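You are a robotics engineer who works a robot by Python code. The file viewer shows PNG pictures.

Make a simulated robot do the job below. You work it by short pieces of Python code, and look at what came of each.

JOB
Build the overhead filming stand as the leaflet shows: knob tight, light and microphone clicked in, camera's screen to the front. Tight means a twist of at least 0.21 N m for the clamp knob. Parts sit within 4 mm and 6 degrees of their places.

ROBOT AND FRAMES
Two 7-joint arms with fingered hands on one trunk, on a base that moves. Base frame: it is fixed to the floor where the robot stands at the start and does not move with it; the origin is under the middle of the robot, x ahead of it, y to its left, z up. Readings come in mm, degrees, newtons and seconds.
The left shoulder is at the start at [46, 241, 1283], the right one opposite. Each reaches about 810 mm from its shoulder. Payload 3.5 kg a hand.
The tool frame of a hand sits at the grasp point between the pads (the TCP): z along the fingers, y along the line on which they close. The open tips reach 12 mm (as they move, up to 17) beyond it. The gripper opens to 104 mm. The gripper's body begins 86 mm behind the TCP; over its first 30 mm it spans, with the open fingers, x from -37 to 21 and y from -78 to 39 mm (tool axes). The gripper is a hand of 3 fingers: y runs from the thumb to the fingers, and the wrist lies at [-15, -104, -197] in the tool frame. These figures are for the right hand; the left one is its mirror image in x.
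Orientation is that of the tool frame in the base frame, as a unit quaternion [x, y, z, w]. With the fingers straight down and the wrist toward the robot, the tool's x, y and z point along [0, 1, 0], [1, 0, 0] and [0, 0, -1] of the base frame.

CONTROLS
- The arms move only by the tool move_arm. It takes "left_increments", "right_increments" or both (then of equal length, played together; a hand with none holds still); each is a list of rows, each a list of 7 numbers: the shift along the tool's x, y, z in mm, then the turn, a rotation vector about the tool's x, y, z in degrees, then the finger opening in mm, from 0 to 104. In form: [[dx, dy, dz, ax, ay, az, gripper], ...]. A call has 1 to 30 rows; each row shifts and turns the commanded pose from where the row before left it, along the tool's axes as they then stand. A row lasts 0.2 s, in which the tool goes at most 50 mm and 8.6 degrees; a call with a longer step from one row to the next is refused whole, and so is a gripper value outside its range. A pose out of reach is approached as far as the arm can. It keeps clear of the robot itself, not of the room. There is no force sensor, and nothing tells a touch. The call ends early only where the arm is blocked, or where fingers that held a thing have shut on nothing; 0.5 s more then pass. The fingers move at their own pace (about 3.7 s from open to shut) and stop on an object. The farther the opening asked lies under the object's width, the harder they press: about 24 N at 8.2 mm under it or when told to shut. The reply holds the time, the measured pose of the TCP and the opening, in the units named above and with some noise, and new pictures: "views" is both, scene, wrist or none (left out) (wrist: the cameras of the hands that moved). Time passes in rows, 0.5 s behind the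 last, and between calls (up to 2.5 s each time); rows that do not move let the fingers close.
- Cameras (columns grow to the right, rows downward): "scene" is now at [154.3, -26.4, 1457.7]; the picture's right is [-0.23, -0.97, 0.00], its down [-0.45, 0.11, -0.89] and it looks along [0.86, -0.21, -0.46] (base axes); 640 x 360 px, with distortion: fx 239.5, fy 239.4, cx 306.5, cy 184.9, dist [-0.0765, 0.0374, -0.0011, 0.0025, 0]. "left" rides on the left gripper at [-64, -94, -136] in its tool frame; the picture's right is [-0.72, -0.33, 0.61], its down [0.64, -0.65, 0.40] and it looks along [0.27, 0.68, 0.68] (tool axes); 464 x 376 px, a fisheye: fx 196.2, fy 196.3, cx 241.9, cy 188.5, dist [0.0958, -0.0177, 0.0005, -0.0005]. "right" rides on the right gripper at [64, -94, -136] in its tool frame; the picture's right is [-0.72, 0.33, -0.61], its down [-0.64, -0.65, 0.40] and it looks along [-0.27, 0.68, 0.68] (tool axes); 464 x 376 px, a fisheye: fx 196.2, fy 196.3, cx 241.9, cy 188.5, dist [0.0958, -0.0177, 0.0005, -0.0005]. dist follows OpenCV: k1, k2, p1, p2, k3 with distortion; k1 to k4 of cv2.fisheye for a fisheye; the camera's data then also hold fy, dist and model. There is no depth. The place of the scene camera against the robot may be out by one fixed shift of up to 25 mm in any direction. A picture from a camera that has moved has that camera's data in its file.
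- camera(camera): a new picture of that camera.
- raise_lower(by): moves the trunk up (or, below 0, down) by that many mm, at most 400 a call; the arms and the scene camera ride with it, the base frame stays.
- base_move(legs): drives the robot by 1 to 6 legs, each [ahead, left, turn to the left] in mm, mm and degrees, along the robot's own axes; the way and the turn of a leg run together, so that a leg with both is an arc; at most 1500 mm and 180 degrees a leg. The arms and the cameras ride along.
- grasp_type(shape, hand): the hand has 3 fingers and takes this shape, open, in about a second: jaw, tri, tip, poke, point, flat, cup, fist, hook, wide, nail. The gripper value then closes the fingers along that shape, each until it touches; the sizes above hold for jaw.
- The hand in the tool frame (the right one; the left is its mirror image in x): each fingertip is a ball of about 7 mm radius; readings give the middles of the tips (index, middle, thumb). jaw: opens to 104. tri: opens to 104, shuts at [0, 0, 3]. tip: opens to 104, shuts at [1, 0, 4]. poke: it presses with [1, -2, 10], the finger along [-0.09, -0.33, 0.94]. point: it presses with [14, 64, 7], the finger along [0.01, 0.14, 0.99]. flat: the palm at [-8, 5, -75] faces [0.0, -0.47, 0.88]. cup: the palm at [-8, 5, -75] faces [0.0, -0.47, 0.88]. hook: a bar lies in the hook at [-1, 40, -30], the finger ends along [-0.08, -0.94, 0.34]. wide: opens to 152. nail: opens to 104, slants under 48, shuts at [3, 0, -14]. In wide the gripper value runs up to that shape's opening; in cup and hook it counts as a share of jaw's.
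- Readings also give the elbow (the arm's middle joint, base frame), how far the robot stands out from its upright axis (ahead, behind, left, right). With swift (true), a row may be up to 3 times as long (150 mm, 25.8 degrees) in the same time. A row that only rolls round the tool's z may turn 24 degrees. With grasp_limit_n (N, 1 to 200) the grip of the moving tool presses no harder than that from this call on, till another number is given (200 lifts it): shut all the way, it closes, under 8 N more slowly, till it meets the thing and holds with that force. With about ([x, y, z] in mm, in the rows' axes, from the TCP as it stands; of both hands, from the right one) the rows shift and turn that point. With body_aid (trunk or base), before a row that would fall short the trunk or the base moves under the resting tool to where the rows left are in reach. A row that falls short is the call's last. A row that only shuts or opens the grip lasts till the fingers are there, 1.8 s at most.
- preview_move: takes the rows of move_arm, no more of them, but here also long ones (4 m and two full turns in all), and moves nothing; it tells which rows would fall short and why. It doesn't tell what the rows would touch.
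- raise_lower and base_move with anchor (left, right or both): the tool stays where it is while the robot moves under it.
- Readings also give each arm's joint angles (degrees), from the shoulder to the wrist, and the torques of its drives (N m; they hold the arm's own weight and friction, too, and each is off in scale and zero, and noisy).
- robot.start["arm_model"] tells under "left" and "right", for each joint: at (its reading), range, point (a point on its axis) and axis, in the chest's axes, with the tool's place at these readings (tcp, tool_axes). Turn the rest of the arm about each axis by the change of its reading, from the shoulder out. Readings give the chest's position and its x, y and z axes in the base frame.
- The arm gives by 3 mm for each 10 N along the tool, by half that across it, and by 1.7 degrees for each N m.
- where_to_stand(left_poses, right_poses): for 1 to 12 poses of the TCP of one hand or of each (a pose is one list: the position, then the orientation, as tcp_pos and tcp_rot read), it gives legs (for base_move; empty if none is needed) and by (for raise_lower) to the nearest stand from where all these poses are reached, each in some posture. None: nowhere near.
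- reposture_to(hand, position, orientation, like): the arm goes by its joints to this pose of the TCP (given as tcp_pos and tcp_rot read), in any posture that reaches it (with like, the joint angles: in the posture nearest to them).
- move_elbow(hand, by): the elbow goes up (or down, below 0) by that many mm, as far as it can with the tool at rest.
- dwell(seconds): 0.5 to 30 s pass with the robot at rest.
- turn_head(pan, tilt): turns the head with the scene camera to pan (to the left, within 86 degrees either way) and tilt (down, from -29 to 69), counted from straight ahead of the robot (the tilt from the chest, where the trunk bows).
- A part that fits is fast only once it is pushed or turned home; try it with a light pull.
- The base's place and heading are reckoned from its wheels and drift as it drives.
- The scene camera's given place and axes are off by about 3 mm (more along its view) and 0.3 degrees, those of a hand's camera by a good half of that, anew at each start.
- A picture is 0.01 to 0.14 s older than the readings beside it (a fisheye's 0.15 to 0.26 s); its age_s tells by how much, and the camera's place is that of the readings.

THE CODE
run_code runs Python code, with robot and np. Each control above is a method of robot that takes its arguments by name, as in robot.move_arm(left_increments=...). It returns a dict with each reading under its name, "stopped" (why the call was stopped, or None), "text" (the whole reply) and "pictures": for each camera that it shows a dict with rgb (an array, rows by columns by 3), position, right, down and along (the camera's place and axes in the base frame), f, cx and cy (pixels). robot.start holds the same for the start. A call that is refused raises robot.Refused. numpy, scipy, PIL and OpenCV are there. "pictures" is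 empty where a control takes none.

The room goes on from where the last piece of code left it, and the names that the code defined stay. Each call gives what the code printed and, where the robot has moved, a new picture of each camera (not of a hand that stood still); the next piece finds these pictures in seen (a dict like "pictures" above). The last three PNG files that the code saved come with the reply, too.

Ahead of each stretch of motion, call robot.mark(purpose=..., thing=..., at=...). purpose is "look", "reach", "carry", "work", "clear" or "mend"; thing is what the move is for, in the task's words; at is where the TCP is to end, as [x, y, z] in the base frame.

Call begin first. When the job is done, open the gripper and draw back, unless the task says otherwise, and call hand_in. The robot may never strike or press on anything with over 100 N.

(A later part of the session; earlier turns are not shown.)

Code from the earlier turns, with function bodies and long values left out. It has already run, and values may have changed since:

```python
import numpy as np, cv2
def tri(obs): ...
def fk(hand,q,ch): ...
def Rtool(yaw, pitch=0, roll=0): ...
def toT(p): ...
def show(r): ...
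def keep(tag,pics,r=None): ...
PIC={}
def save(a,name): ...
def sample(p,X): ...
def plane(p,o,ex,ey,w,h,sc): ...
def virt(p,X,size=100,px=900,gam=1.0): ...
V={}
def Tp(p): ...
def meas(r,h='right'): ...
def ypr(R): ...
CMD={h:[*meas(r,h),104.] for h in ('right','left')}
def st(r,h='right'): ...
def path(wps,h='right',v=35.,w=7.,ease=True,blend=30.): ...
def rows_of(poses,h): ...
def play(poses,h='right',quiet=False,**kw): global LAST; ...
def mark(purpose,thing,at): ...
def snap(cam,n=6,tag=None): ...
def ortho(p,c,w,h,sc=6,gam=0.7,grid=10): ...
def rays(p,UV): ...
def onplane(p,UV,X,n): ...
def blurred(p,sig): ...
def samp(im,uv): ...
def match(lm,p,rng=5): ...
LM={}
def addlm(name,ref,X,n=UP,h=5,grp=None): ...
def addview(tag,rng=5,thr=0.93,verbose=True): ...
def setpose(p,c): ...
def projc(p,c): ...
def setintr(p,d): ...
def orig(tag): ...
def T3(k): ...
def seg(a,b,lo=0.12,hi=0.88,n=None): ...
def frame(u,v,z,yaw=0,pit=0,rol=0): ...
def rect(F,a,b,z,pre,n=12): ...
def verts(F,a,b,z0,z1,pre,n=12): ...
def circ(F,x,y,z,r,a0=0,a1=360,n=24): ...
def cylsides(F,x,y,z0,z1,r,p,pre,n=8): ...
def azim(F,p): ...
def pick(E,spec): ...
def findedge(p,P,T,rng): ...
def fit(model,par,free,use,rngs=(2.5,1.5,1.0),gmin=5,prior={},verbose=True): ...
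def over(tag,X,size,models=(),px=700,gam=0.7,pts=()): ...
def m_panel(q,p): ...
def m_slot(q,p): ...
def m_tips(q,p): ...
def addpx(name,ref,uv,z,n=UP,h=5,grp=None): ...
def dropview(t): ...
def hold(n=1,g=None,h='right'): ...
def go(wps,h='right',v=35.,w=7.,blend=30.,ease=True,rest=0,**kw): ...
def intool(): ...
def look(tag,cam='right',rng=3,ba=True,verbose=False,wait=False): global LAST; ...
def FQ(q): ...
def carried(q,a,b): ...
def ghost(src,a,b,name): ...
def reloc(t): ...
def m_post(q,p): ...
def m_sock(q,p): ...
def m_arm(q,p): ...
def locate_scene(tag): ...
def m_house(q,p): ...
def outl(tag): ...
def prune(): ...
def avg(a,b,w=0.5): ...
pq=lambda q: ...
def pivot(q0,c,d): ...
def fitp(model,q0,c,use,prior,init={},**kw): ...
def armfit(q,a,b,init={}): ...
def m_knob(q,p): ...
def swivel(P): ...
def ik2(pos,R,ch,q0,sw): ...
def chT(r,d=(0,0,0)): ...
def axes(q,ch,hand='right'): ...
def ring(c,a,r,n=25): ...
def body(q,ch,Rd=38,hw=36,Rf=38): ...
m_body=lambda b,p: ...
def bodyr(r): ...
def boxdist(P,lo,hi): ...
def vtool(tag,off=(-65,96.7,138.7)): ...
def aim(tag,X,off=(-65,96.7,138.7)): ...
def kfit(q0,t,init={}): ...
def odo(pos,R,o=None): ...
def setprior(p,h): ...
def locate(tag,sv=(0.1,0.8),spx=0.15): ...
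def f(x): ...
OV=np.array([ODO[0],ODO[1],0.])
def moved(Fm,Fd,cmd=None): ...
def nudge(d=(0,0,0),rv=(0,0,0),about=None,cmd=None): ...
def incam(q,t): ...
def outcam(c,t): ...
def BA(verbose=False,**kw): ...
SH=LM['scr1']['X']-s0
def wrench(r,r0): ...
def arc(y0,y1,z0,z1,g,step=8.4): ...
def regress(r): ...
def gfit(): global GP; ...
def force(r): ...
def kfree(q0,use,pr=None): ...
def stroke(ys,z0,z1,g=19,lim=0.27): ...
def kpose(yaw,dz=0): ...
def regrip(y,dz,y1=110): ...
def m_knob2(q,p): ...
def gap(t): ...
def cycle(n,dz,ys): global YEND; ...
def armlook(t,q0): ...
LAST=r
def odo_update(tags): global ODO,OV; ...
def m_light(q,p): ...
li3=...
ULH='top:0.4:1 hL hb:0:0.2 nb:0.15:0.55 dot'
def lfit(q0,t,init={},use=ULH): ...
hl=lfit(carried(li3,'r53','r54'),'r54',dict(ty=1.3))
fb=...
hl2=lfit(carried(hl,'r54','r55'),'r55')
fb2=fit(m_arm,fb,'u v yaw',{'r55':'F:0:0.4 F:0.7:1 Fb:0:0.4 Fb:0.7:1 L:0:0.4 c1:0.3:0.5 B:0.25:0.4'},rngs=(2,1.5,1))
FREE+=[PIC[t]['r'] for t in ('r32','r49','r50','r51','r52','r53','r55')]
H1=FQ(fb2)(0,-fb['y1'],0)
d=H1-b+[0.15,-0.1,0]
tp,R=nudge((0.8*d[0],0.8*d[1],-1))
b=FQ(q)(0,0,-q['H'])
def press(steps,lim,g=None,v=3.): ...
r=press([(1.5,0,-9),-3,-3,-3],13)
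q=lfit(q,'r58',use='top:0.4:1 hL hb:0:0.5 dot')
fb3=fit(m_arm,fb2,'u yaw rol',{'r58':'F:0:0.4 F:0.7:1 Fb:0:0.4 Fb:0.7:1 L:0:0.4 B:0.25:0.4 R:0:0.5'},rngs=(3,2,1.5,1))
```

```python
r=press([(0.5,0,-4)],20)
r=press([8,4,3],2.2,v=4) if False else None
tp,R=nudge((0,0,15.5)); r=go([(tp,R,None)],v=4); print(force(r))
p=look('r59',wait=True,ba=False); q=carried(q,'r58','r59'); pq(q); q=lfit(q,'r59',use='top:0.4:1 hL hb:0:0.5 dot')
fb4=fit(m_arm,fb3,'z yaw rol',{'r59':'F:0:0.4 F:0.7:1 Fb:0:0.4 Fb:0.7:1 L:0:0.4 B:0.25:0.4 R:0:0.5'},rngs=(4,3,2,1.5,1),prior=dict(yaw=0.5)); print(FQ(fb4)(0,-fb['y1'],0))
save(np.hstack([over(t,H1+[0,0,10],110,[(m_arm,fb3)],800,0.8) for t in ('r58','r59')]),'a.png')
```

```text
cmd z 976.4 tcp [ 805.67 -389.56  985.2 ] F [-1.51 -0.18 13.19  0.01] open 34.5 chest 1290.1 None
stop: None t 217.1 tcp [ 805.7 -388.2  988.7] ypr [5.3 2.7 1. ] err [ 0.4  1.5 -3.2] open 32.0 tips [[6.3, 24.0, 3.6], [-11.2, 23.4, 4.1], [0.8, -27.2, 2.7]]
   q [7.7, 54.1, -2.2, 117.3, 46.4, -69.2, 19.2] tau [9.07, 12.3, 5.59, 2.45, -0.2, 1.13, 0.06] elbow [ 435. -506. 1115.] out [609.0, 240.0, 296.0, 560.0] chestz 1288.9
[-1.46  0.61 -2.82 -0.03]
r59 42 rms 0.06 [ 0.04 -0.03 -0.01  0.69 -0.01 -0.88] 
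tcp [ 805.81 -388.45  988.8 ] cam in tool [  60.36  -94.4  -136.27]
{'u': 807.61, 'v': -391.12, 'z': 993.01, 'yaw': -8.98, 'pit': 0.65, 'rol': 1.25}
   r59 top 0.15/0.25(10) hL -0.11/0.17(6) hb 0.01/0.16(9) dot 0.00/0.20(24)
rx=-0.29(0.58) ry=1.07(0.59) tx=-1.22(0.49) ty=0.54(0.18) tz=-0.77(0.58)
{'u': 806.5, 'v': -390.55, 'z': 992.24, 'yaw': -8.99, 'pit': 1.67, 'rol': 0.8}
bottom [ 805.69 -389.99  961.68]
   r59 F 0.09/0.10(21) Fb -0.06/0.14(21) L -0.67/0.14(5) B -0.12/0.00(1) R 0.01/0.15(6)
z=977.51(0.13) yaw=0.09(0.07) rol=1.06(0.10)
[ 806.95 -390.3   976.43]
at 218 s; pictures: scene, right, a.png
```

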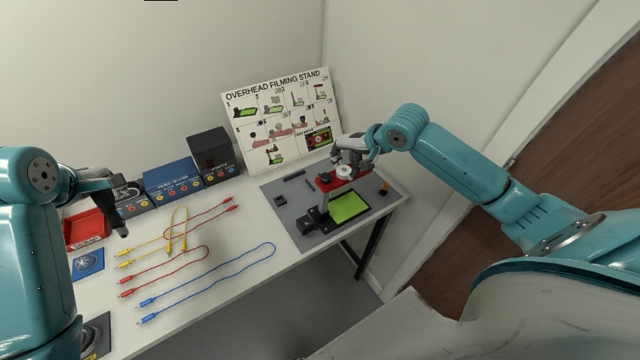

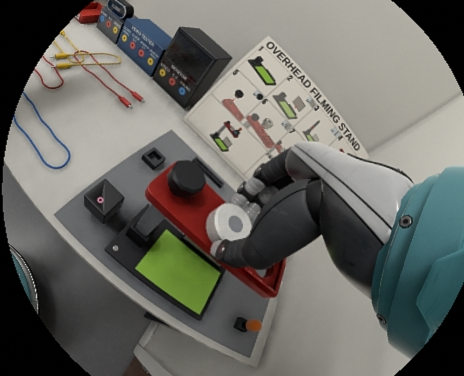

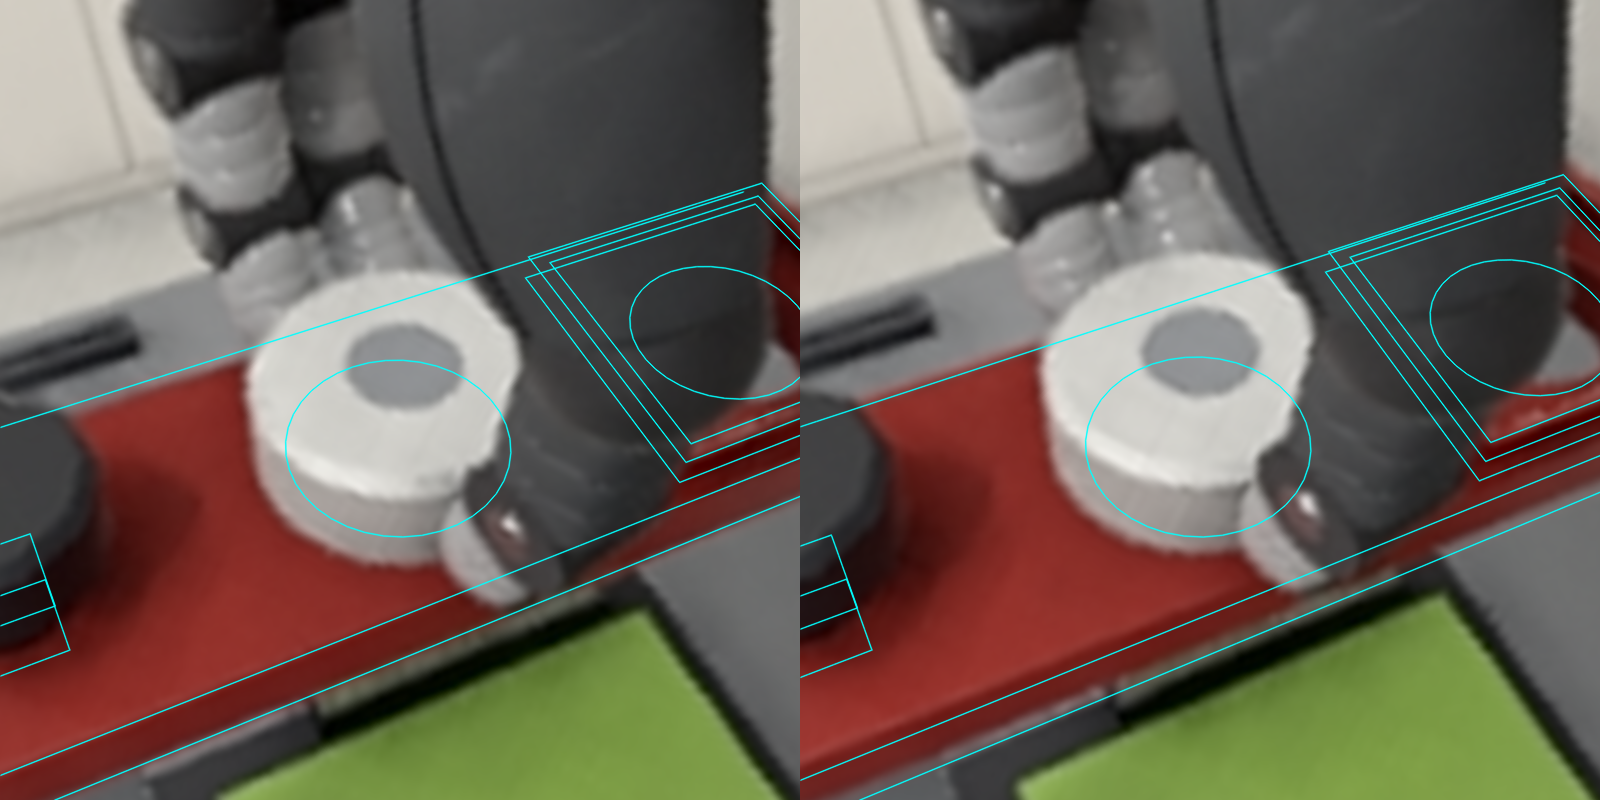

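```python
r=press([(1.2,0.3,-11)],20,v=4)
p=look('r60',wait=True,ba=False)
UB='F:0:0.4 F:0.7:1 Fb:0:0.4 Fb:0.7:1 L:0:0.4 B:0.25:0.4 R:0:0.5'
fb4=fit(m_arm,fb3,'u z yaw rol',{'r60':UB},rngs=(3,2,1.5,1)); print(FQ(fb4)(0,-fb['y1'],0),FQ(fb4)(0,-fb['y2'],0)); pq(carried(hl2,'r55','r60'))
def m_cam(q,p):
    F=FQ(q); az=azim(F,p)
    return {**rect(F,q['a'],q['b'],0,'t'),**verts(F,q['a'],q['b'],0,-q['h'],'v'),**rect(F,q['a'],q['b'],-q['h'],'b'),'ring':circ(F,q['jx'],q['jy'],q['jz'],q['jr'],n=16),'nb':circ(F,0,0,-q['H'],q['r'],az-80,az+80,16),**cylsides(F,0,0,-q['h'],-q['H'],q['r'],p,'n',6)}
J=LM['jack']['X']; print(J)
cm=dict(u=J[0]+8,v=J[1],z=J[2],yaw=0,pit=0,rol=0,a=40,b=40,h=40,H=J[2]-801,r=13.5,jx=-8,jy=0,jz=0,jr=4.5)
save(np.vstack([np.hstack([over(t,[J[0]+8,J[1],835],90,[(m_cam,cm)],550,0.5) for t in ts]) for ts in (('r1','r2','r9'),('r13','r32','r11'))]),'b.png')
```

```text
cmd z 980.9 tcp [ 806.9  -389.31  984.7 ] F [-1.77  0.01  7.87  0.01] open 34.4 chest 1289.1 None
r60 42 rms 0.07 [ 0.01 -0.02  0.06 -0.29 -0.09 -0.86] 
tcp [ 806.75 -389.47  984.5 ] cam in tool [  61.07  -94.3  -136.14]
   r60 F 0.21/0.13(20) Fb -0.14/0.06(21) L 0.10/0.05(5) B -0.11/0.38(5) R -0.00/0.24(6)
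u=810.25(0.35) z=969.25(0.60) yaw=-1.02(0.17) rol=-1.32(0.28)
[ 809.17 -390.29  970.58] [ 808.13 -446.05  971.87]
{'u': 808.17, 'v': -391.43, 'z': 987.56, 'yaw': -9.08, 'pit': -0.83, 'rol': 1.08}
[ 787.61 -264.44  857.41]
at 219 s; pictures: scene, right, b.png
```

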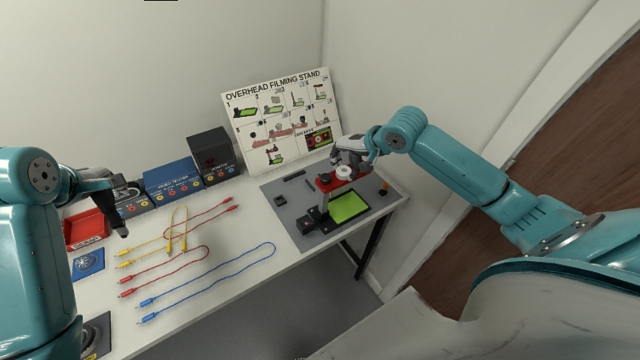

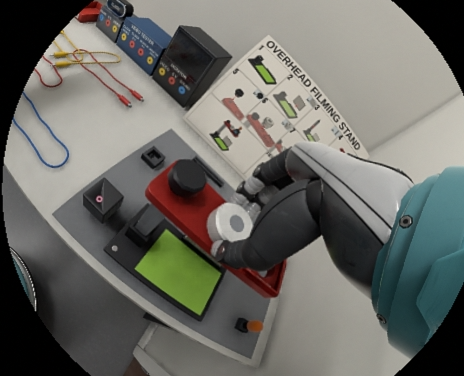

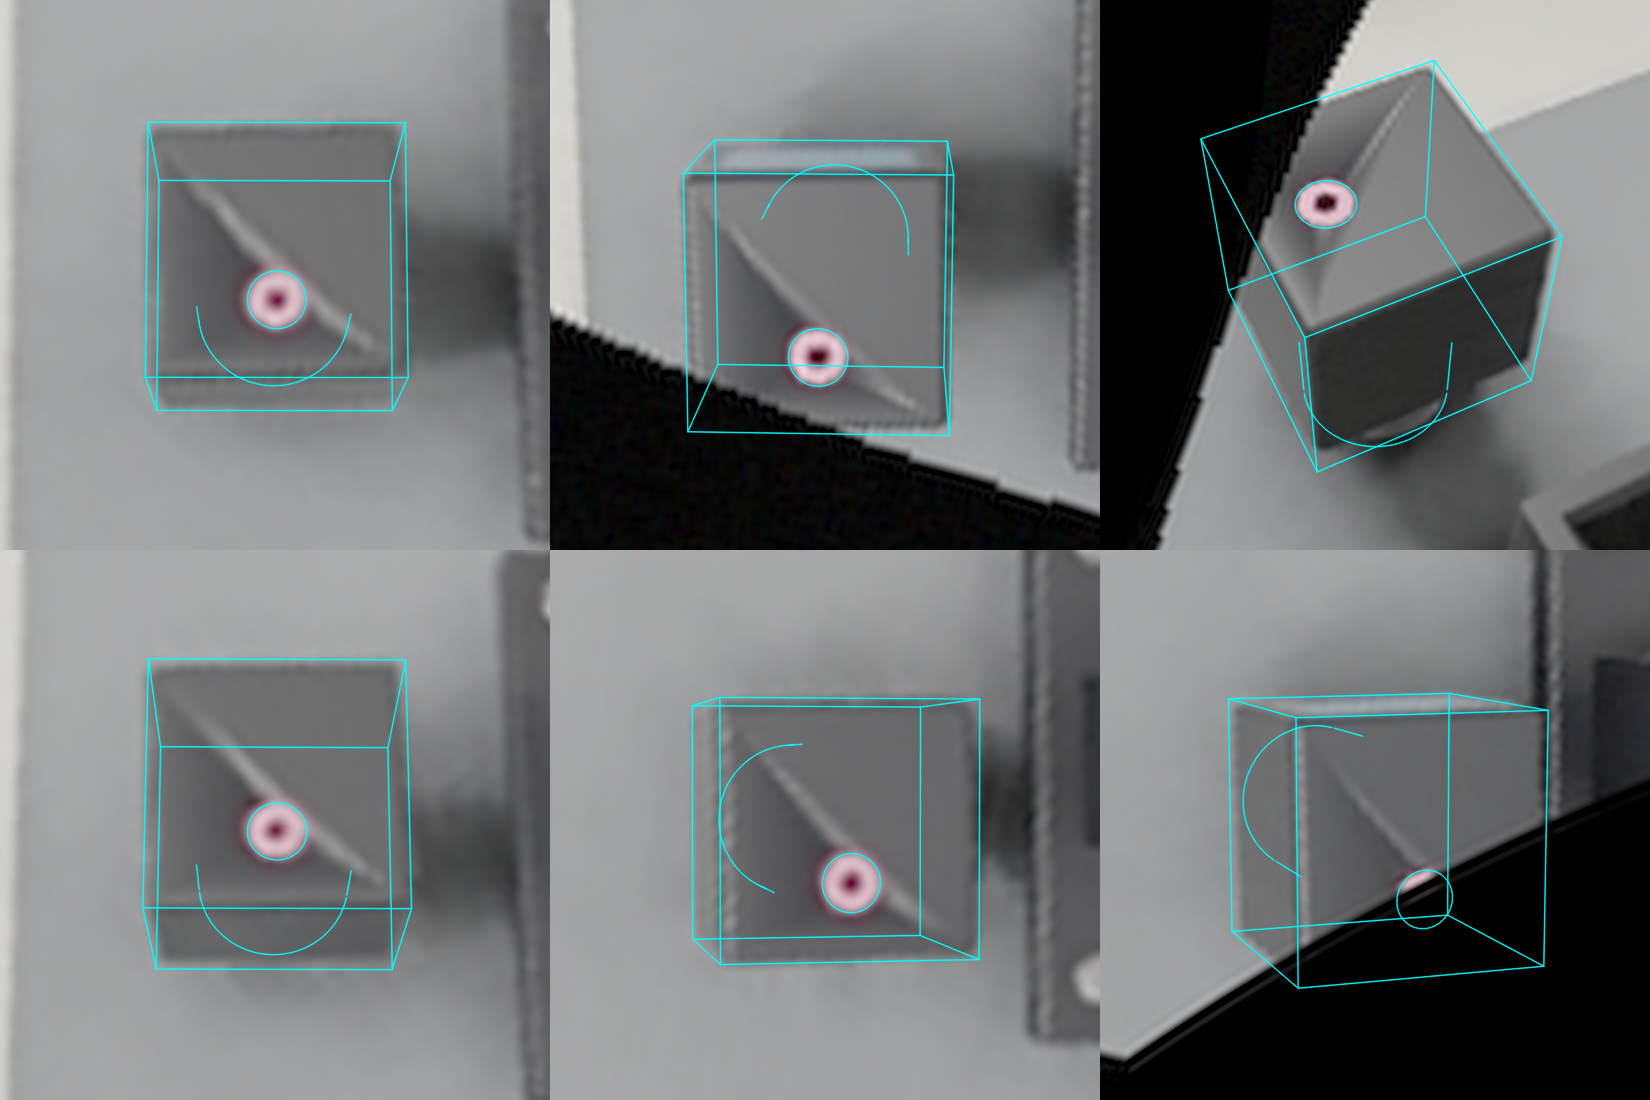

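```python
cm=fit(m_cam,{**cm,'a':38.6,'b':39,'h':36.5,'z':856.8,'jz':0.6},'u v z yaw a b h jx jy jz jr',{'r1':'tL tR tB bF ring','r2':'tR bB ring','r9':'tR tB:0.5:1 bR:0.75:1 vBR ring tF:0.6:1','r8':'tR tB bR:0.75:1 vBR ring','r13':'tL tB tR bF ring','r32':'bL tB tF tR ring','r15':'tL tB tR bF ring'},rngs=(1.5,1,1))
ts=['r12','r11','r23','r16']
ims=[over(t,PIC[t]['tcp']+PIC[t]['Rt']@[10,35,-35],110,[],450,0.7) for t in ts]+[over('l4',PIC['r12']['tcp']+PIC['r12']['Rt']@[10,35,-35],160,[],900,0.7)]
for t in ts: print(t,PIC[t]['r']['right_opening'],PIC[t]['r']['right_fingertips'])
save(np.hstack([np.vstack([np.hstack(ims[:2]),np.hstack(ims[2:4])]),ims[4]]),'a.png')
```

```text
r1 tL -0.00/0.07(12) tR 0.48/0.50(11) tB 0.20/0.07(12) bF -0.19/0.07(12) ring -0.02/0.14(16)
   r2 tR -0.35/0.16(9) bB -0.20/0.10(12) ring 0.03/0.12(16)
   r9 tR -0.88/0.05(3) tB -0.17/0.04(6) bR -0.08/0.05(3) vBR -0.06/0.06(12) ring 0.04/0.10(16) tF 0.40/0.04(5)
   r8 tR -0.47/0.00(1) tB -0.06/0.05(12) bR -0.02/0.13(3) vBR -0.22/0.11(12) ring -0.01/0.08(16)
   r13 tL -0.11/0.05(12) tB 0.07/0.08(12) tR 0.08/0.51(11) bF -0.10/0.08(12) ring -0.05/0.15(16)
   r32 bL 0.15/0.04(12) tB 0.56/0.09(12) tF -0.18/0.09(12) tR 0.07/0.37(11) ring -0.05/0.06(16)
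   r15 tL -0.67/0.27(5) tB 0.85/0.11(7) tR -0.80/0.00(1) bF 0.96/0.04(6) ring 0.17/0.64(12)
u=795.42(0.05) v=-264.06(0.05) z=857.49(0.17) yaw=1.27(0.21) a=38.86(0.10) b=39.51(0.10) h=34.78(0.31) jx=-7.79(0.07) jy=-0.07(0.09) jz=-0.06(0.20) jr=4.10(0.03)
r12 15.6 [[6.8, 14.5, 4.0], [-9.7, 15.7, 3.9], [0.3, -14.9, 2.1]]
r11 41.4 [[6.5, 28.1, 3.4], [-10.5, 27.9, 4.2], [0.0, -29.0, 2.9]]
r23 54.1 [[5.9, 34.0, 3.4], [-11.4, 33.9, 4.4], [0.0, -35.4, 2.6]]
r16 73.4 [[6.9, 45.1, 4.5], [-11.1, 45.1, 4.3], [0.1, -45.2, 2.7]]
at 219 s; pictures: a.png
```

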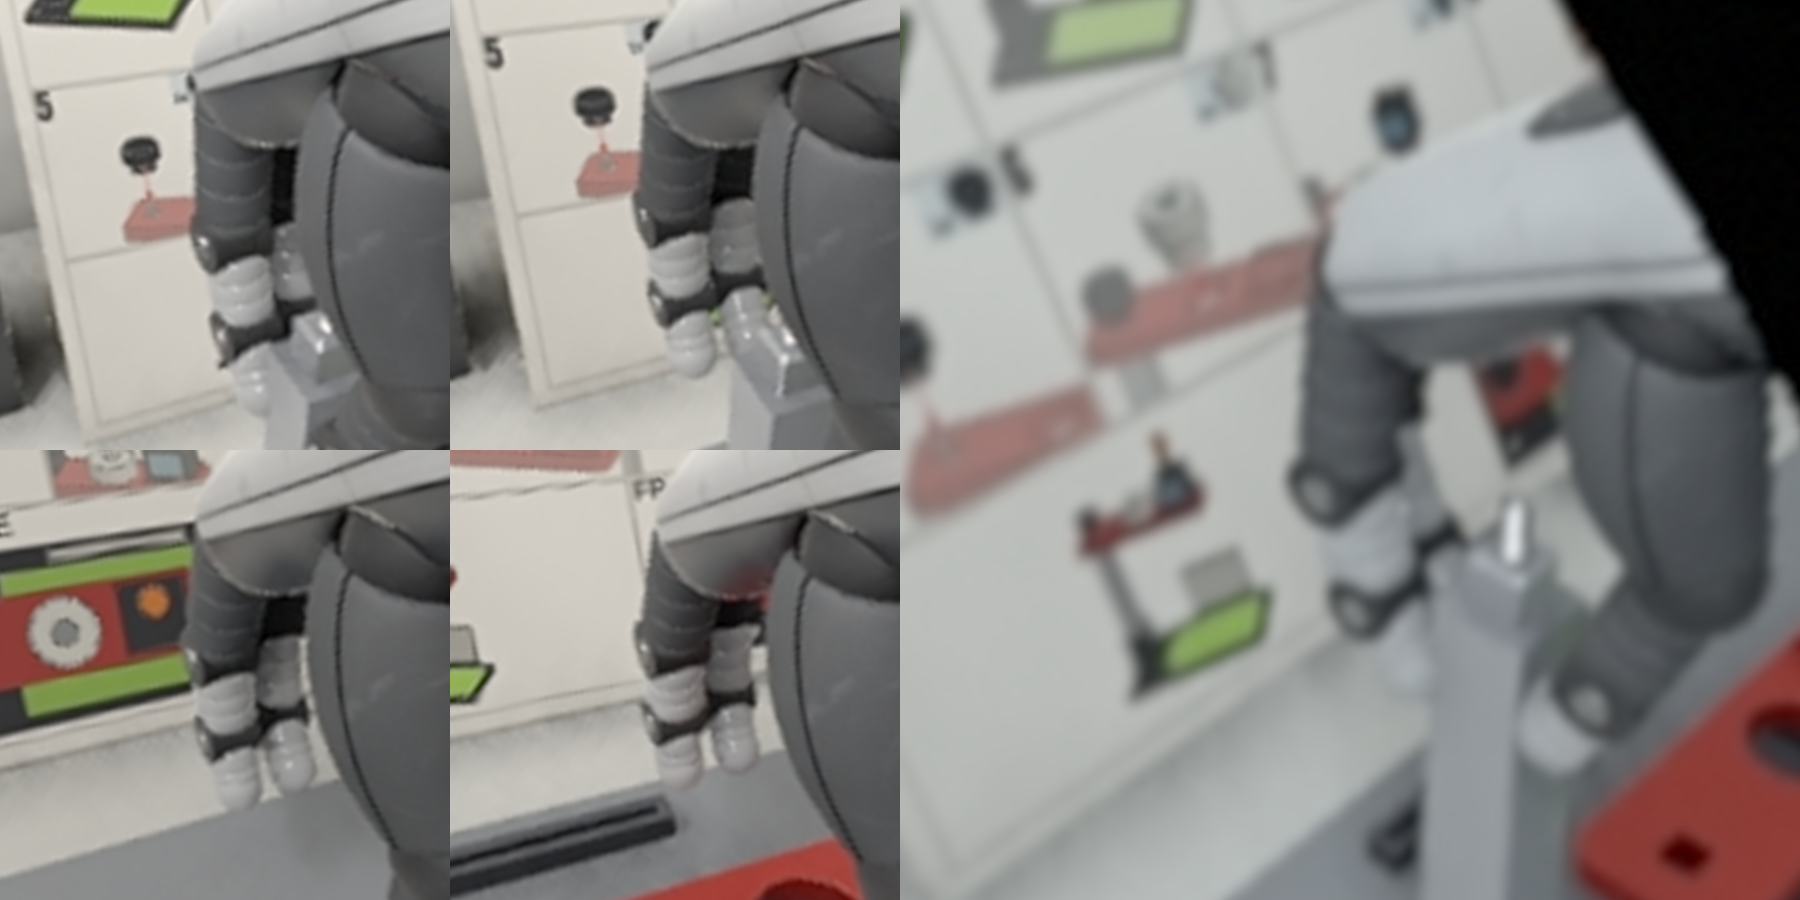

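```python
reloc('l4')
_=over('l4',PIC['r12']['tcp']+PIC['r12']['Rt']@[10,35,-35]+SH,160,[],900,0.7)
def intoolp(t,X): o,R=vtool(t,(-61.7,94.8,134.7)); return R.T@(X-o)
xs=[]
for a,b in (((203,246),(413,495)),((222,343),(448,610))):
    X,e=tri([(V['r12_'],a),(V['l4_'],b)]); print(intoolp('r12',X),e); xs.append(intoolp('r12',X)[0])
for t,uvs in (('r11',((193,222),(206,303))),('r23',((189,213),(204,291))),('r16',((193,200),(201,275)))):
    o,R=vtool(t,(-61.7,94.8,134.7)); print(t,[intoolp(t,onplane(V[t+'_'],uv,o+R[:,0]*x,R[:,0])[0]).round(1) for uv,x in zip(uvs,xs)])
qn=np.array(LAST['right_joint angles']); ch=chT(LAST); print('swivel',swivel(fk('right',qn,ch)[2]),'left',meas(LAST,'left')[0],toT(LAST['left_elbow']))
for pit in (2,10):
  for sw in (0,20,40,60):
    q,e=ik2(np.array([796,-263,850]),Rtool(-90,pit),ch,np.array([20,20,-30,90,-10,-100,100.]),sw); B=body(q,ch,31,36,36); P=fk('right',q,ch)[2]
    q2,e2=ik2(np.array([808,-445,1003]),Rtool(90,pit),ch,np.array([40,40,-15,80,80,-100,-70.]),sw); B2=body(q2,ch,31,36,36); P2=fk('right',q2,ch)[2]
    print(pit,sw,q.round(),round(e),P[3].round(),'clr',min(round(boxdist(b+OV,[781,-476,958],[835,-311,996])) for b in B),'|',q2.round(),round(e2),P2[3].round(),min(b[:,1].min() for b in B2).round())
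```

```text
l4 31 rms 0.14 [-0.04 -0.05 -0.03  1.17 -0.8  -0.37] 
[ 14.22  33.11 -30.93] [[-0.2, 0.8], [0.0, -1.2]]
[11.52 25.61 -5.3 ] [[0.3, -2.8], [0.8, 3.9]]
r11 [array([ 14.2,  42. , -32.6]), array([11.5, 39.4, -6.8])]
r23 [array([ 14.2,  46.6, -31.7]), array([11.5, 42.9, -7.3])]
r16 [array([ 14.2,  49.8, -34.7]), array([11.5, 51.7, -7.3])]
swivel 58.31692786519326 left [ 888.2   108.87 1054.4 ] [ 598.65  204.85 1056.9 ]
2 0 [  21.   -5.  -15.   85.  -40. -110.   94.] 0 [ 514. -227. 1010.] clr 92 | [  49.   26.   24.   62.   42. -129. -103.] 0 [ 603. -403. 1117.] -604.0
2 20 [  26.    7.  -31.   85.  -20. -117.  107.] 0 [ 535. -283. 1019.] clr 92 | [  46.   35.    8.   62.   63. -121.  -95.] 0 [ 580. -439. 1124.] -604.0
2 40 [  35.   17.  -48.   85.    1. -119.  123.] 0 [ 564. -329. 1044.] clr 87 | [  46.   45.  -10.   62.   82. -110.  -91.] 0 [ 561. -472. 1145.] -604.0
2 60 [  46.   24.  -67.   85.   23. -116.  138.] 0 [ 598. -360. 1084.] clr 76 | [  51.   54.  -31.   62.   99. -100.  -91.] 0 [ 550. -498. 1178.] -604.0
10 0 [  22.   -6.  -19.   79.  -47. -110.   97.] 0 [ 517. -218. 1012.] clr 113 | [  51.   28.   24.   53.   48. -128. -104.] 0 [ 603. -416. 1129.] -629.0
10 20 [  28.    5.  -34.   79.  -28. -118.  108.] 0 [ 540. -269. 1021.] clr 113 | [  48.   37.    8.   53.   69. -120.  -98.] 0 [ 583. -445. 1135.] -629.0
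10 40 [  36.   14.  -52.   79.   -5. -122.  123.] 0 [ 571. -310. 1044.] clr 99 | [  48.   45.  -11.   53.   87. -111.  -96.] 0 [ 567. -472. 1153.] -629.0
10 60 [  47.   19.  -71.   79.   18. -120.  138.] 0 [ 605. -337. 1081.] clr 81 | [  53.   53.  -32.   53.  105. -102.  -97.] 0 [ 557. -494. 1180.] -629.0
at 219 s; pictures: none, as the robot has not moved
```

```python
ch=chT(LAST,(-8,0,80))
for sw in (20,40,60):
    q,e=ik2(np.array([796,-263,850]),Rtool(-89,2),ch,np.array([20,20,-30,90,-10,-100,100.]),sw)
    q1,e1=ik2(np.array([796,-235,900]),Rtool(-89,2),ch,q,sw)
    q2,e2=ik2(np.array([808,-445,1025]),Rtool(90,2),ch,np.array([40,40,-15,80,80,-100,-70.]),sw)
    q3,e3=ik2(np.array([782,-557,858]),Rtool(0,2),ch,np.array([20,40,-15,80,40,-60,0.]),sw)
    print(sw,q.round(),q1.round(),'|',q2.round(),round(e2),fk('right',q2,ch)[2][3].round(),'|',q3.round(),round(e3),fk('right',q3,ch)[2][3].round())
mark('clear','light',[807,-389,1065])
tp,R=nudge((-0.3,0,4.5))
r=play([(tp,R,30),(tp,R,56)])
r=robot.raise_lower(by=80); LAST=r; st(r)
for h in ('right','left'): CMD[h][:2]=meas(r,h)
p=look('r61',rng=4)
fb5=fit(m_arm,fb3,'u v yaw',{'r61':'F Fb L B:0.25:0.35 R c2:0.4:0.8'},rngs=(3,2,1.5,1)); H1=FQ(fb5)(0,-fb['y1'],0); H2=FQ(fb5)(0,-fb['y2'],0); print(H1,H2)
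l5=fit(m_light,{**li3,'u':H1[0],'v':H1[1],'z':989},'z',{'r61':'top hL dot'},rngs=(2,1.5,1))
cm2=fit(m_cam,cm,'u v yaw',{'r61':'tL tB bF ring'},rngs=(1.5,1,1))
save(over('r61',[800,-365,950],230,[(m_arm,fb5),(m_light,l5),(m_cam,cm)],1100,0.7),'a.png')
```

```text
20 [  27.    4.  -32.   66.  -20. -101.  114.] [  29.    4.  -35.   75.  -19. -112.  113.] | [  45.   33.    7.   53.   58. -113. -104.] 0 [ 575. -429. 1197.] | [ 14.  25.  30.  63.  44. -55. -48.] 0 [ 457. -400. 1107.]
40 [  34.   12.  -50.   66.   -1. -103.  125.] [  37.   12.  -52.   75.    2. -114.  126.] | [  45.   41.  -11.   53.   77. -105. -100.] 0 [ 561. -457. 1214.] | [  9.  34.  15.  63.  55. -47. -39.] 0 [ 438. -435. 1125.]
60 [  43.   17.  -70.   66.   18. -101.  137.] [  47.   18.  -71.   75.   22. -111.  139.] | [ 50.  49. -33.  53.  95. -96. -99.] 0 [ 555. -480. 1241.] | [  8.  44.  -2.  63.  66. -37. -31.] 0 [ 431. -469. 1152.]
stop: None t 220.6 tcp [ 805.8 -387.8  983.7] ypr [5.3 2.9 1. ] err [-0.4  1.6 -1.7] open 55.9 tips [[5.9, 35.1, 3.6], [-11.3, 35.6, 3.6], [0.2, -37.2, 3.3]]
   q [7.2, 53.7, -2.4, 116.9, 45.7, -68.4, 19.0] tau [6.57, 10.24, 4.26, 2.27, 0.06, 0.61, 0.06] elbow [ 434. -502. 1112.] out [609.0, 240.0, 296.0, 559.0] chestz 1289.4
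stop: None t 222.2 tcp [ 806.7 -387.5 1062.5] ypr [5.3 2.9 1. ] err [ 0.6  1.9 77.1] open 55.5 tips [[5.9, 35.1, 3.6], [-11.3, 35.6, 3.6], [0.5, -36.0, 3.2]]
   q [9.6, 56.3, -8.3, 114.0, 46.5, -65.7, 21.0] tau [7.85, 11.2, 4.65, 2.33, 0.11, 0.49, 0.12] elbow [ 436. -511. 1204.] out [609.0, 240.0, 296.0, 565.0] chestz 1370.0
HE [-0.1   0.16 -0.05  1.64  2.94  1.43] [0.07 0.07 0.06 1.14 0.84 1.2 ] [-0.12 -0.05 -0.16  2.8  -1.33 -1.42] intr {'r': array([-0.21, -0.46, -0.63, -0.01]), 'l': array([ 0.02, -0.03, -0.02, -0.07])} cost 203.0
r61 40 rms 0.06 [-0.    0.03  0.01  0.78  0.33 -1.68] 
tcp [ 806.74 -387.48 1062.5 ] cam in tool [  59.68  -94.85 -136.75]
   r61 F 0.01/0.26(27) Fb 0.01/0.15(30) L -0.36/0.08(12) B -0.65/0.21(4) R 0.41/0.09(12) c2 -0.03/0.36(15)
u=806.67(0.10) v=-332.30(0.14) yaw=-0.10(0.07)
[ 806.59 -390.32  973.28] [ 806.52 -446.1   972.51]
   r61 top 0.20/0.22(14) hL 0.02/0.27(6) dot 0.04/0.22(24)
z=988.81(0.18)
   r61 tL -0.11/0.07(12) tB 0.11/0.03(12) bF -0.12/0.09(12) ring -0.13/0.17(16)
u=795.65(0.10) v=-264.54(0.13) yaw=0.74(0.56)
at 222 s; pictures: scene, right, left, a.png
```

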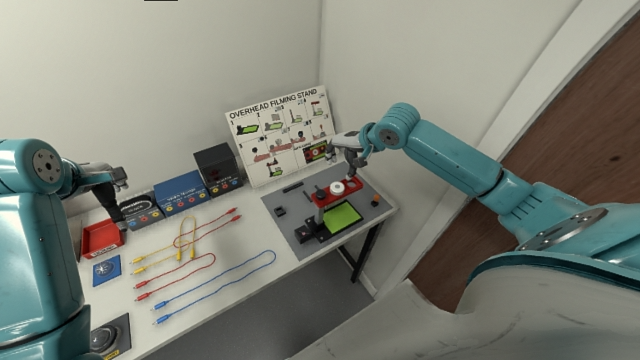

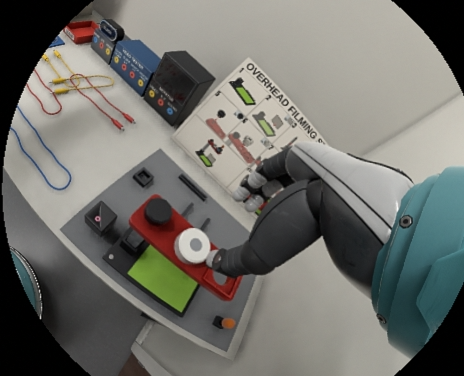

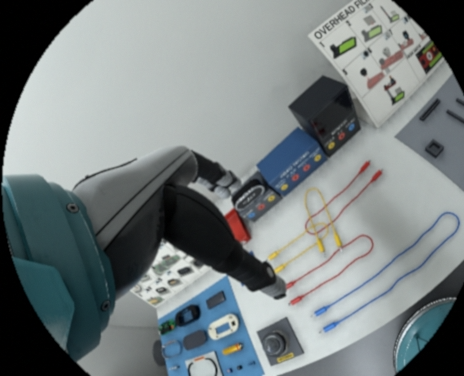

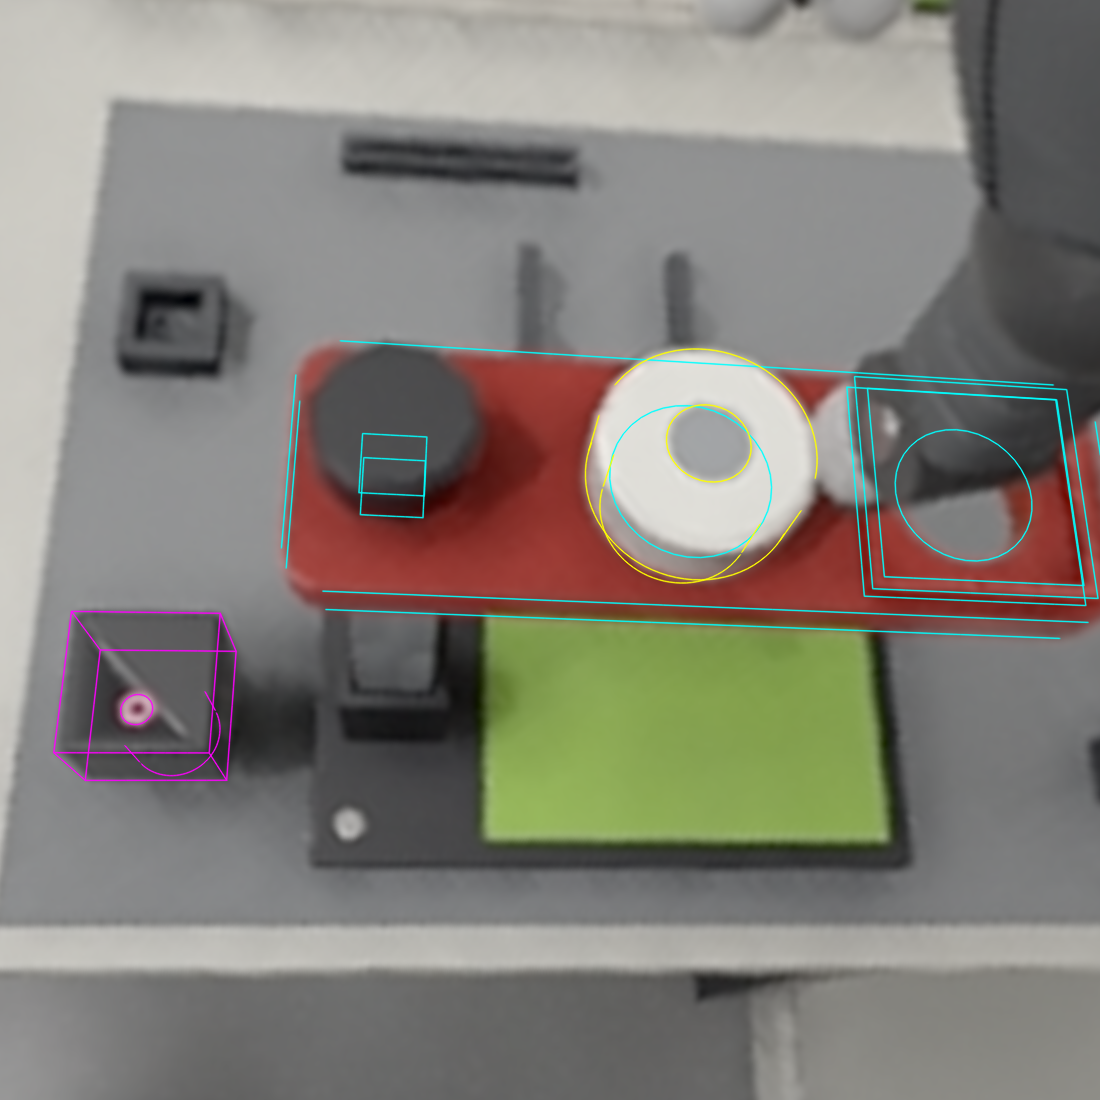

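```python
GO=(-64.5,95.5,138.2)
def goal(X,R,off=GO): return np.array(X,float)-OV-R@(np.array(off)+[61.2,-94.8,-135.2])
G=np.array([795.6,-264.3,848.5]); RC=Rtool(-89,2); tp=goal(G+[0,2,0],RC); print(tp)
PP=path([([797,-245,1025],Rtool(-35,2),54),([797,-232,960],Rtool(-62,2),52),([797,-243,902],Rtool(-85,2),52),(tp+[0,0,24],RC,52)],v=32,w=8,blend=12)
pv=robot.preview_move(right_increments=rows_of(PP,'right'))['text']; print(pv)
if pv.startswith('every row'):
    mark('reach','camera',tp)
    r=play(PP)
    p=look('r62',wait=True,rng=5); PIC['r62']['loose']=2.5
    UC='tL tB tF tR:0.5:1 bL vFL vBL ring'
    print(vtool('r62',GO)[0],ypr(vtool('r62',GO)[1]))
    save(over('r62',G+[0,-10,10],150,[(m_cam,cm)],900,0.6),'a.png')
```

```text
[ 798.04 -260.59  851.47]
every row is in reach
right fingertips at the last pose, as now bent (base frame): [[856.0, -43.0, 874.0], [840.0, -48.0, 874.0], [828.0, 23.0, 873.0]]
stop: None t 225.4 tcp [ 798.3 -260.9  877.4] ypr [-89.    1.8  -0.1] err [ 0.3 -0.3  1.9] open 52.6 tips [[6.0, 32.7, 3.8], [-11.1, 33.5, 4.0], [0.0, -33.3, 3.0]]
   q [24.0, 1.2, -25.5, 70.5, -26.4, -103.8, 107.4] tau [9.85, -0.55, 0.78, 3.52, -0.27, -0.09, 0.0] elbow [ 521. -257. 1100.] out [608.0, 240.0, 296.0, 305.0] chestz 1370.1
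HE [-0.06  0.12 -0.08  1.34  2.58  1.05] [0.07 0.06 0.06 1.13 0.81 1.19] [-0.15 -0.06 -0.17  2.38 -0.87 -1.66] intr {'r': array([-0.16, -0.54, -0.74, -0.03]), 'l': array([ 0.  , -0.03, -0.05, -0.07])} cost 219.2
r62 8 rms 0.15 [ 0.09 -0.04 -0.05 -0.77 -1.4   0.1 ] ['scr1', 'gBL', 'matFL', 'matBR', 'lf23', 'lg2', 'lg3', 'blue']
tcp [ 798.17 -261.34  877.2 ] cam in tool [  63.5   -93.75 -135.26]
[ 797.9  -263.68  874.36] [-88.57   1.92   0.11]
at 226 s; pictures: scene, right, a.png
```

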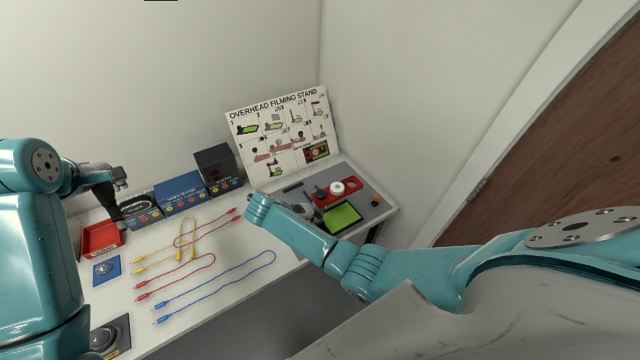

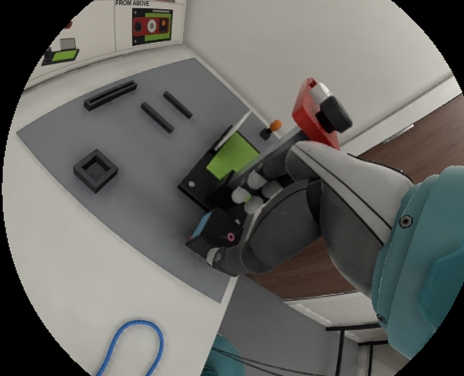

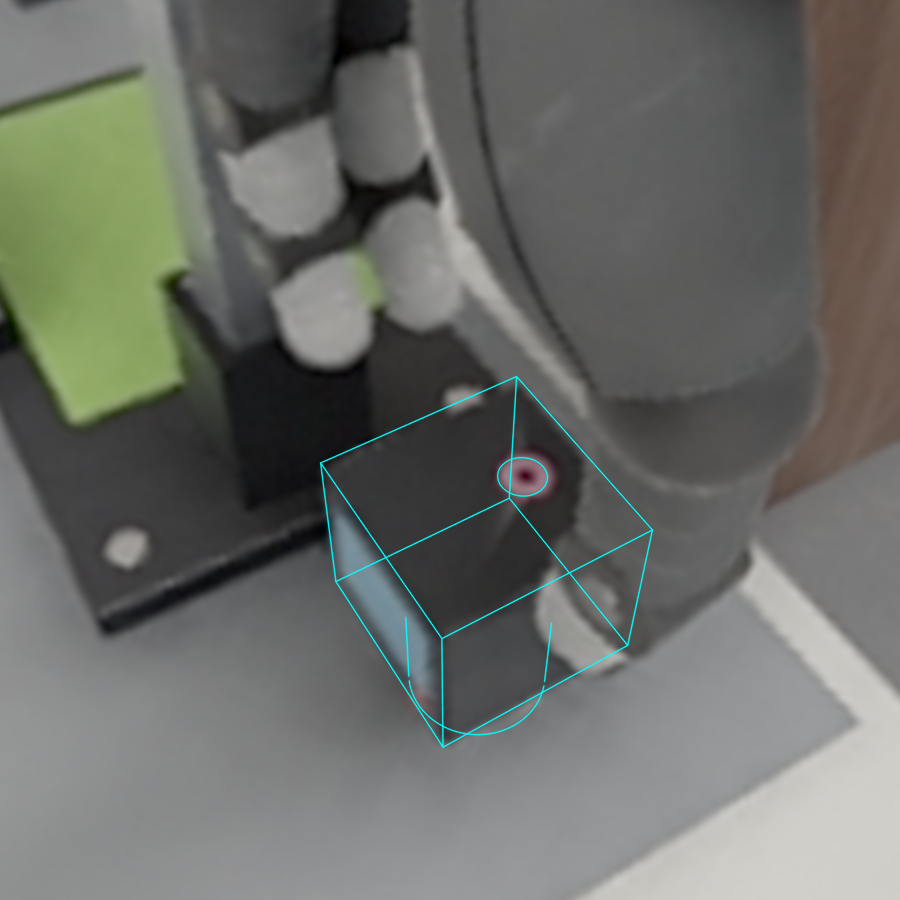

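```python
LM['jack']['live']=False
def m_cam2(q,p):
    F=FQ(q); x=q['a']/2+q['sx']; w=q['sw']/2
    return {**m_cam(q,p),'sT':seg(F(x,w,-q['s0']),F(x,-w,-q['s0'])),'sB':seg(F(x,w,-q['s1']),F(x,-w,-q['s1']),lo=.25),'sL':seg(F(x,w,-q['s0']),F(x,w,-q['s1']),hi=.6),'sR':seg(F(x,-w,-q['s0']),F(x,-w,-q['s1']))}
cm=fit(m_cam,cm,'u v yaw',{'r62':'bB bL:0.5:1 ring tL:0.6:1','r61':'tL tB bF ring'},rngs=(1.5,1,1))
G=np.array([cm['u'],cm['v'],848.3]); tp=aim('r62',G+[0,1,0],GO); R=Rtool(-89.2,2)
r=go([(tp+[0,0,18],R,52),(tp,R,52)],v=10,blend=3)
p=look('r63',wait=True,ba=False,rng=5); print(vtool('r63',GO)[0],force(LAST))
cm3=fit(m_cam,cm,'u v yaw',{'r63':'bB bL:0.6:1 ring tL:0.6:1'},rngs=(2,1.5,1))
save(over('r63',G,110,[(m_cam,cm3)],700,0.6),'b.png')
if np.hypot(cm3['u']-cm['u'],cm3['v']-cm['v'])<1.5:
    tp=aim('r63',[cm3['u'],cm3['v'],848.3],GO)
    r=play([(tp,R,48),(tp,R,27),(tp,R,27)])
    mark('carry','camera',[807,-445,1002])
    r=go([(tp+[0,1,12],None,None),(tp+[0,8,30],None,None)],v=12,blend=4)
    p=look('r64',wait=True,ba=False,rng=5)
    hc=carried(cm3,'r63','r64')
    save(np.hstack([over('r64',FQ(hc)(0,0,-20),100,m,750,0.6) for m in ([],[(m_cam,hc)])]),'a.png')
```

```text
r62 bB 0.33/0.29(10) bL -0.00/0.08(6) ring -0.08/0.29(16)
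   r61 tL -0.17/0.05(12) tB 0.17/0.05(12) bF -0.05/0.06(12) ring -0.12/0.17(16)
u=795.21(0.08) v=-263.95(0.08) yaw=1.33(0.42)
stop: None t 227.1 tcp [ 795.  -260.5  851.1] ypr [-89.6   2.    0. ] err [-0.4 -0.6  1.7] open 52.6 tips [[6.0, 32.7, 3.8], [-11.1, 33.5, 4.0], [0.0, -33.3, 3.0]]
   q [24.1, 0.2, -25.3, 64.3, -26.8, -99.1, 110.5] tau [9.86, -1.6, 0.89, 3.27, -0.25, -0.11, 0.1] elbow [ 524. -247. 1099.] out [609.0, 240.0, 296.0, 304.0] chestz 1370.1
r63 7 rms 0.16 [ 0.13 -0.03 -0.08 -1.62 -0.37 -0.23] ['scr1', 'gBL', 'matFL', 'matBR', 'lg2', 'lg3', 'blue']
tcp [ 794.8  -260.39  851.  ] cam in tool [  64.33  -93.81 -135.22]
[ 795.53 -262.8   848.12] [ 0.41 -0.24  0.07  0.02]
   r63 bB 0.30/0.33(12) bL -0.24/0.14(5) ring -0.08/0.16(16) tL 0.24/0.12(5)
u=795.16(0.10) v=-263.67(0.10) yaw=1.19(0.54)
stop: None t 229.5 tcp [ 795.  -263.   852.2] ypr [-89.6   2.    0. ] err [ 0.1 -2.3  2.6] open 32.7 tips [[6.7, 24.1, 3.8], [-10.3, 23.6, 3.3], [-0.5, -24.6, 2.9]]
   q [24.0, 0.3, -25.2, 64.6, -26.8, -99.1, 110.4] tau [10.73, -1.56, 0.8, 3.5, -0.32, -0.18, 0.07] elbow [ 523. -253. 1099.] out [609.0, 240.0, 296.0, 301.0] chestz 1370.1
stop: None t 230.7 tcp [ 794.7 -254.1  880.8] ypr [-89.5   2.    0. ] err [-0.3 -1.3  1.2] open 33.4 tips [[6.6, 24.6, 4.1], [-10.3, 23.6, 3.3], [-0.5, -24.6, 2.9]]
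   q [23.6, 0.1, -25.4, 71.2, -27.6, -104.9, 107.7] tau [11.11, -2.13, 0.8, 3.63, -0.36, -0.26, 0.02] elbow [ 522. -251. 1099.] out [609.0, 240.0, 296.0, 300.0] chestz 1370.1
r64 9 rms 0.17 [ 0.1  -0.12 -0.11 -1.2  -0.25 -0.75] ['scr1', 'gBL', 'matFL', 'matBR', 'lf23', 'lg1', 'lg2', 'lg3', 'blue']
tcp [ 794.81 -254.    880.7 ] cam in tool [  63.57  -95.16 -134.71]
at 231 s; pictures: scene, right, b.png, a.png
```

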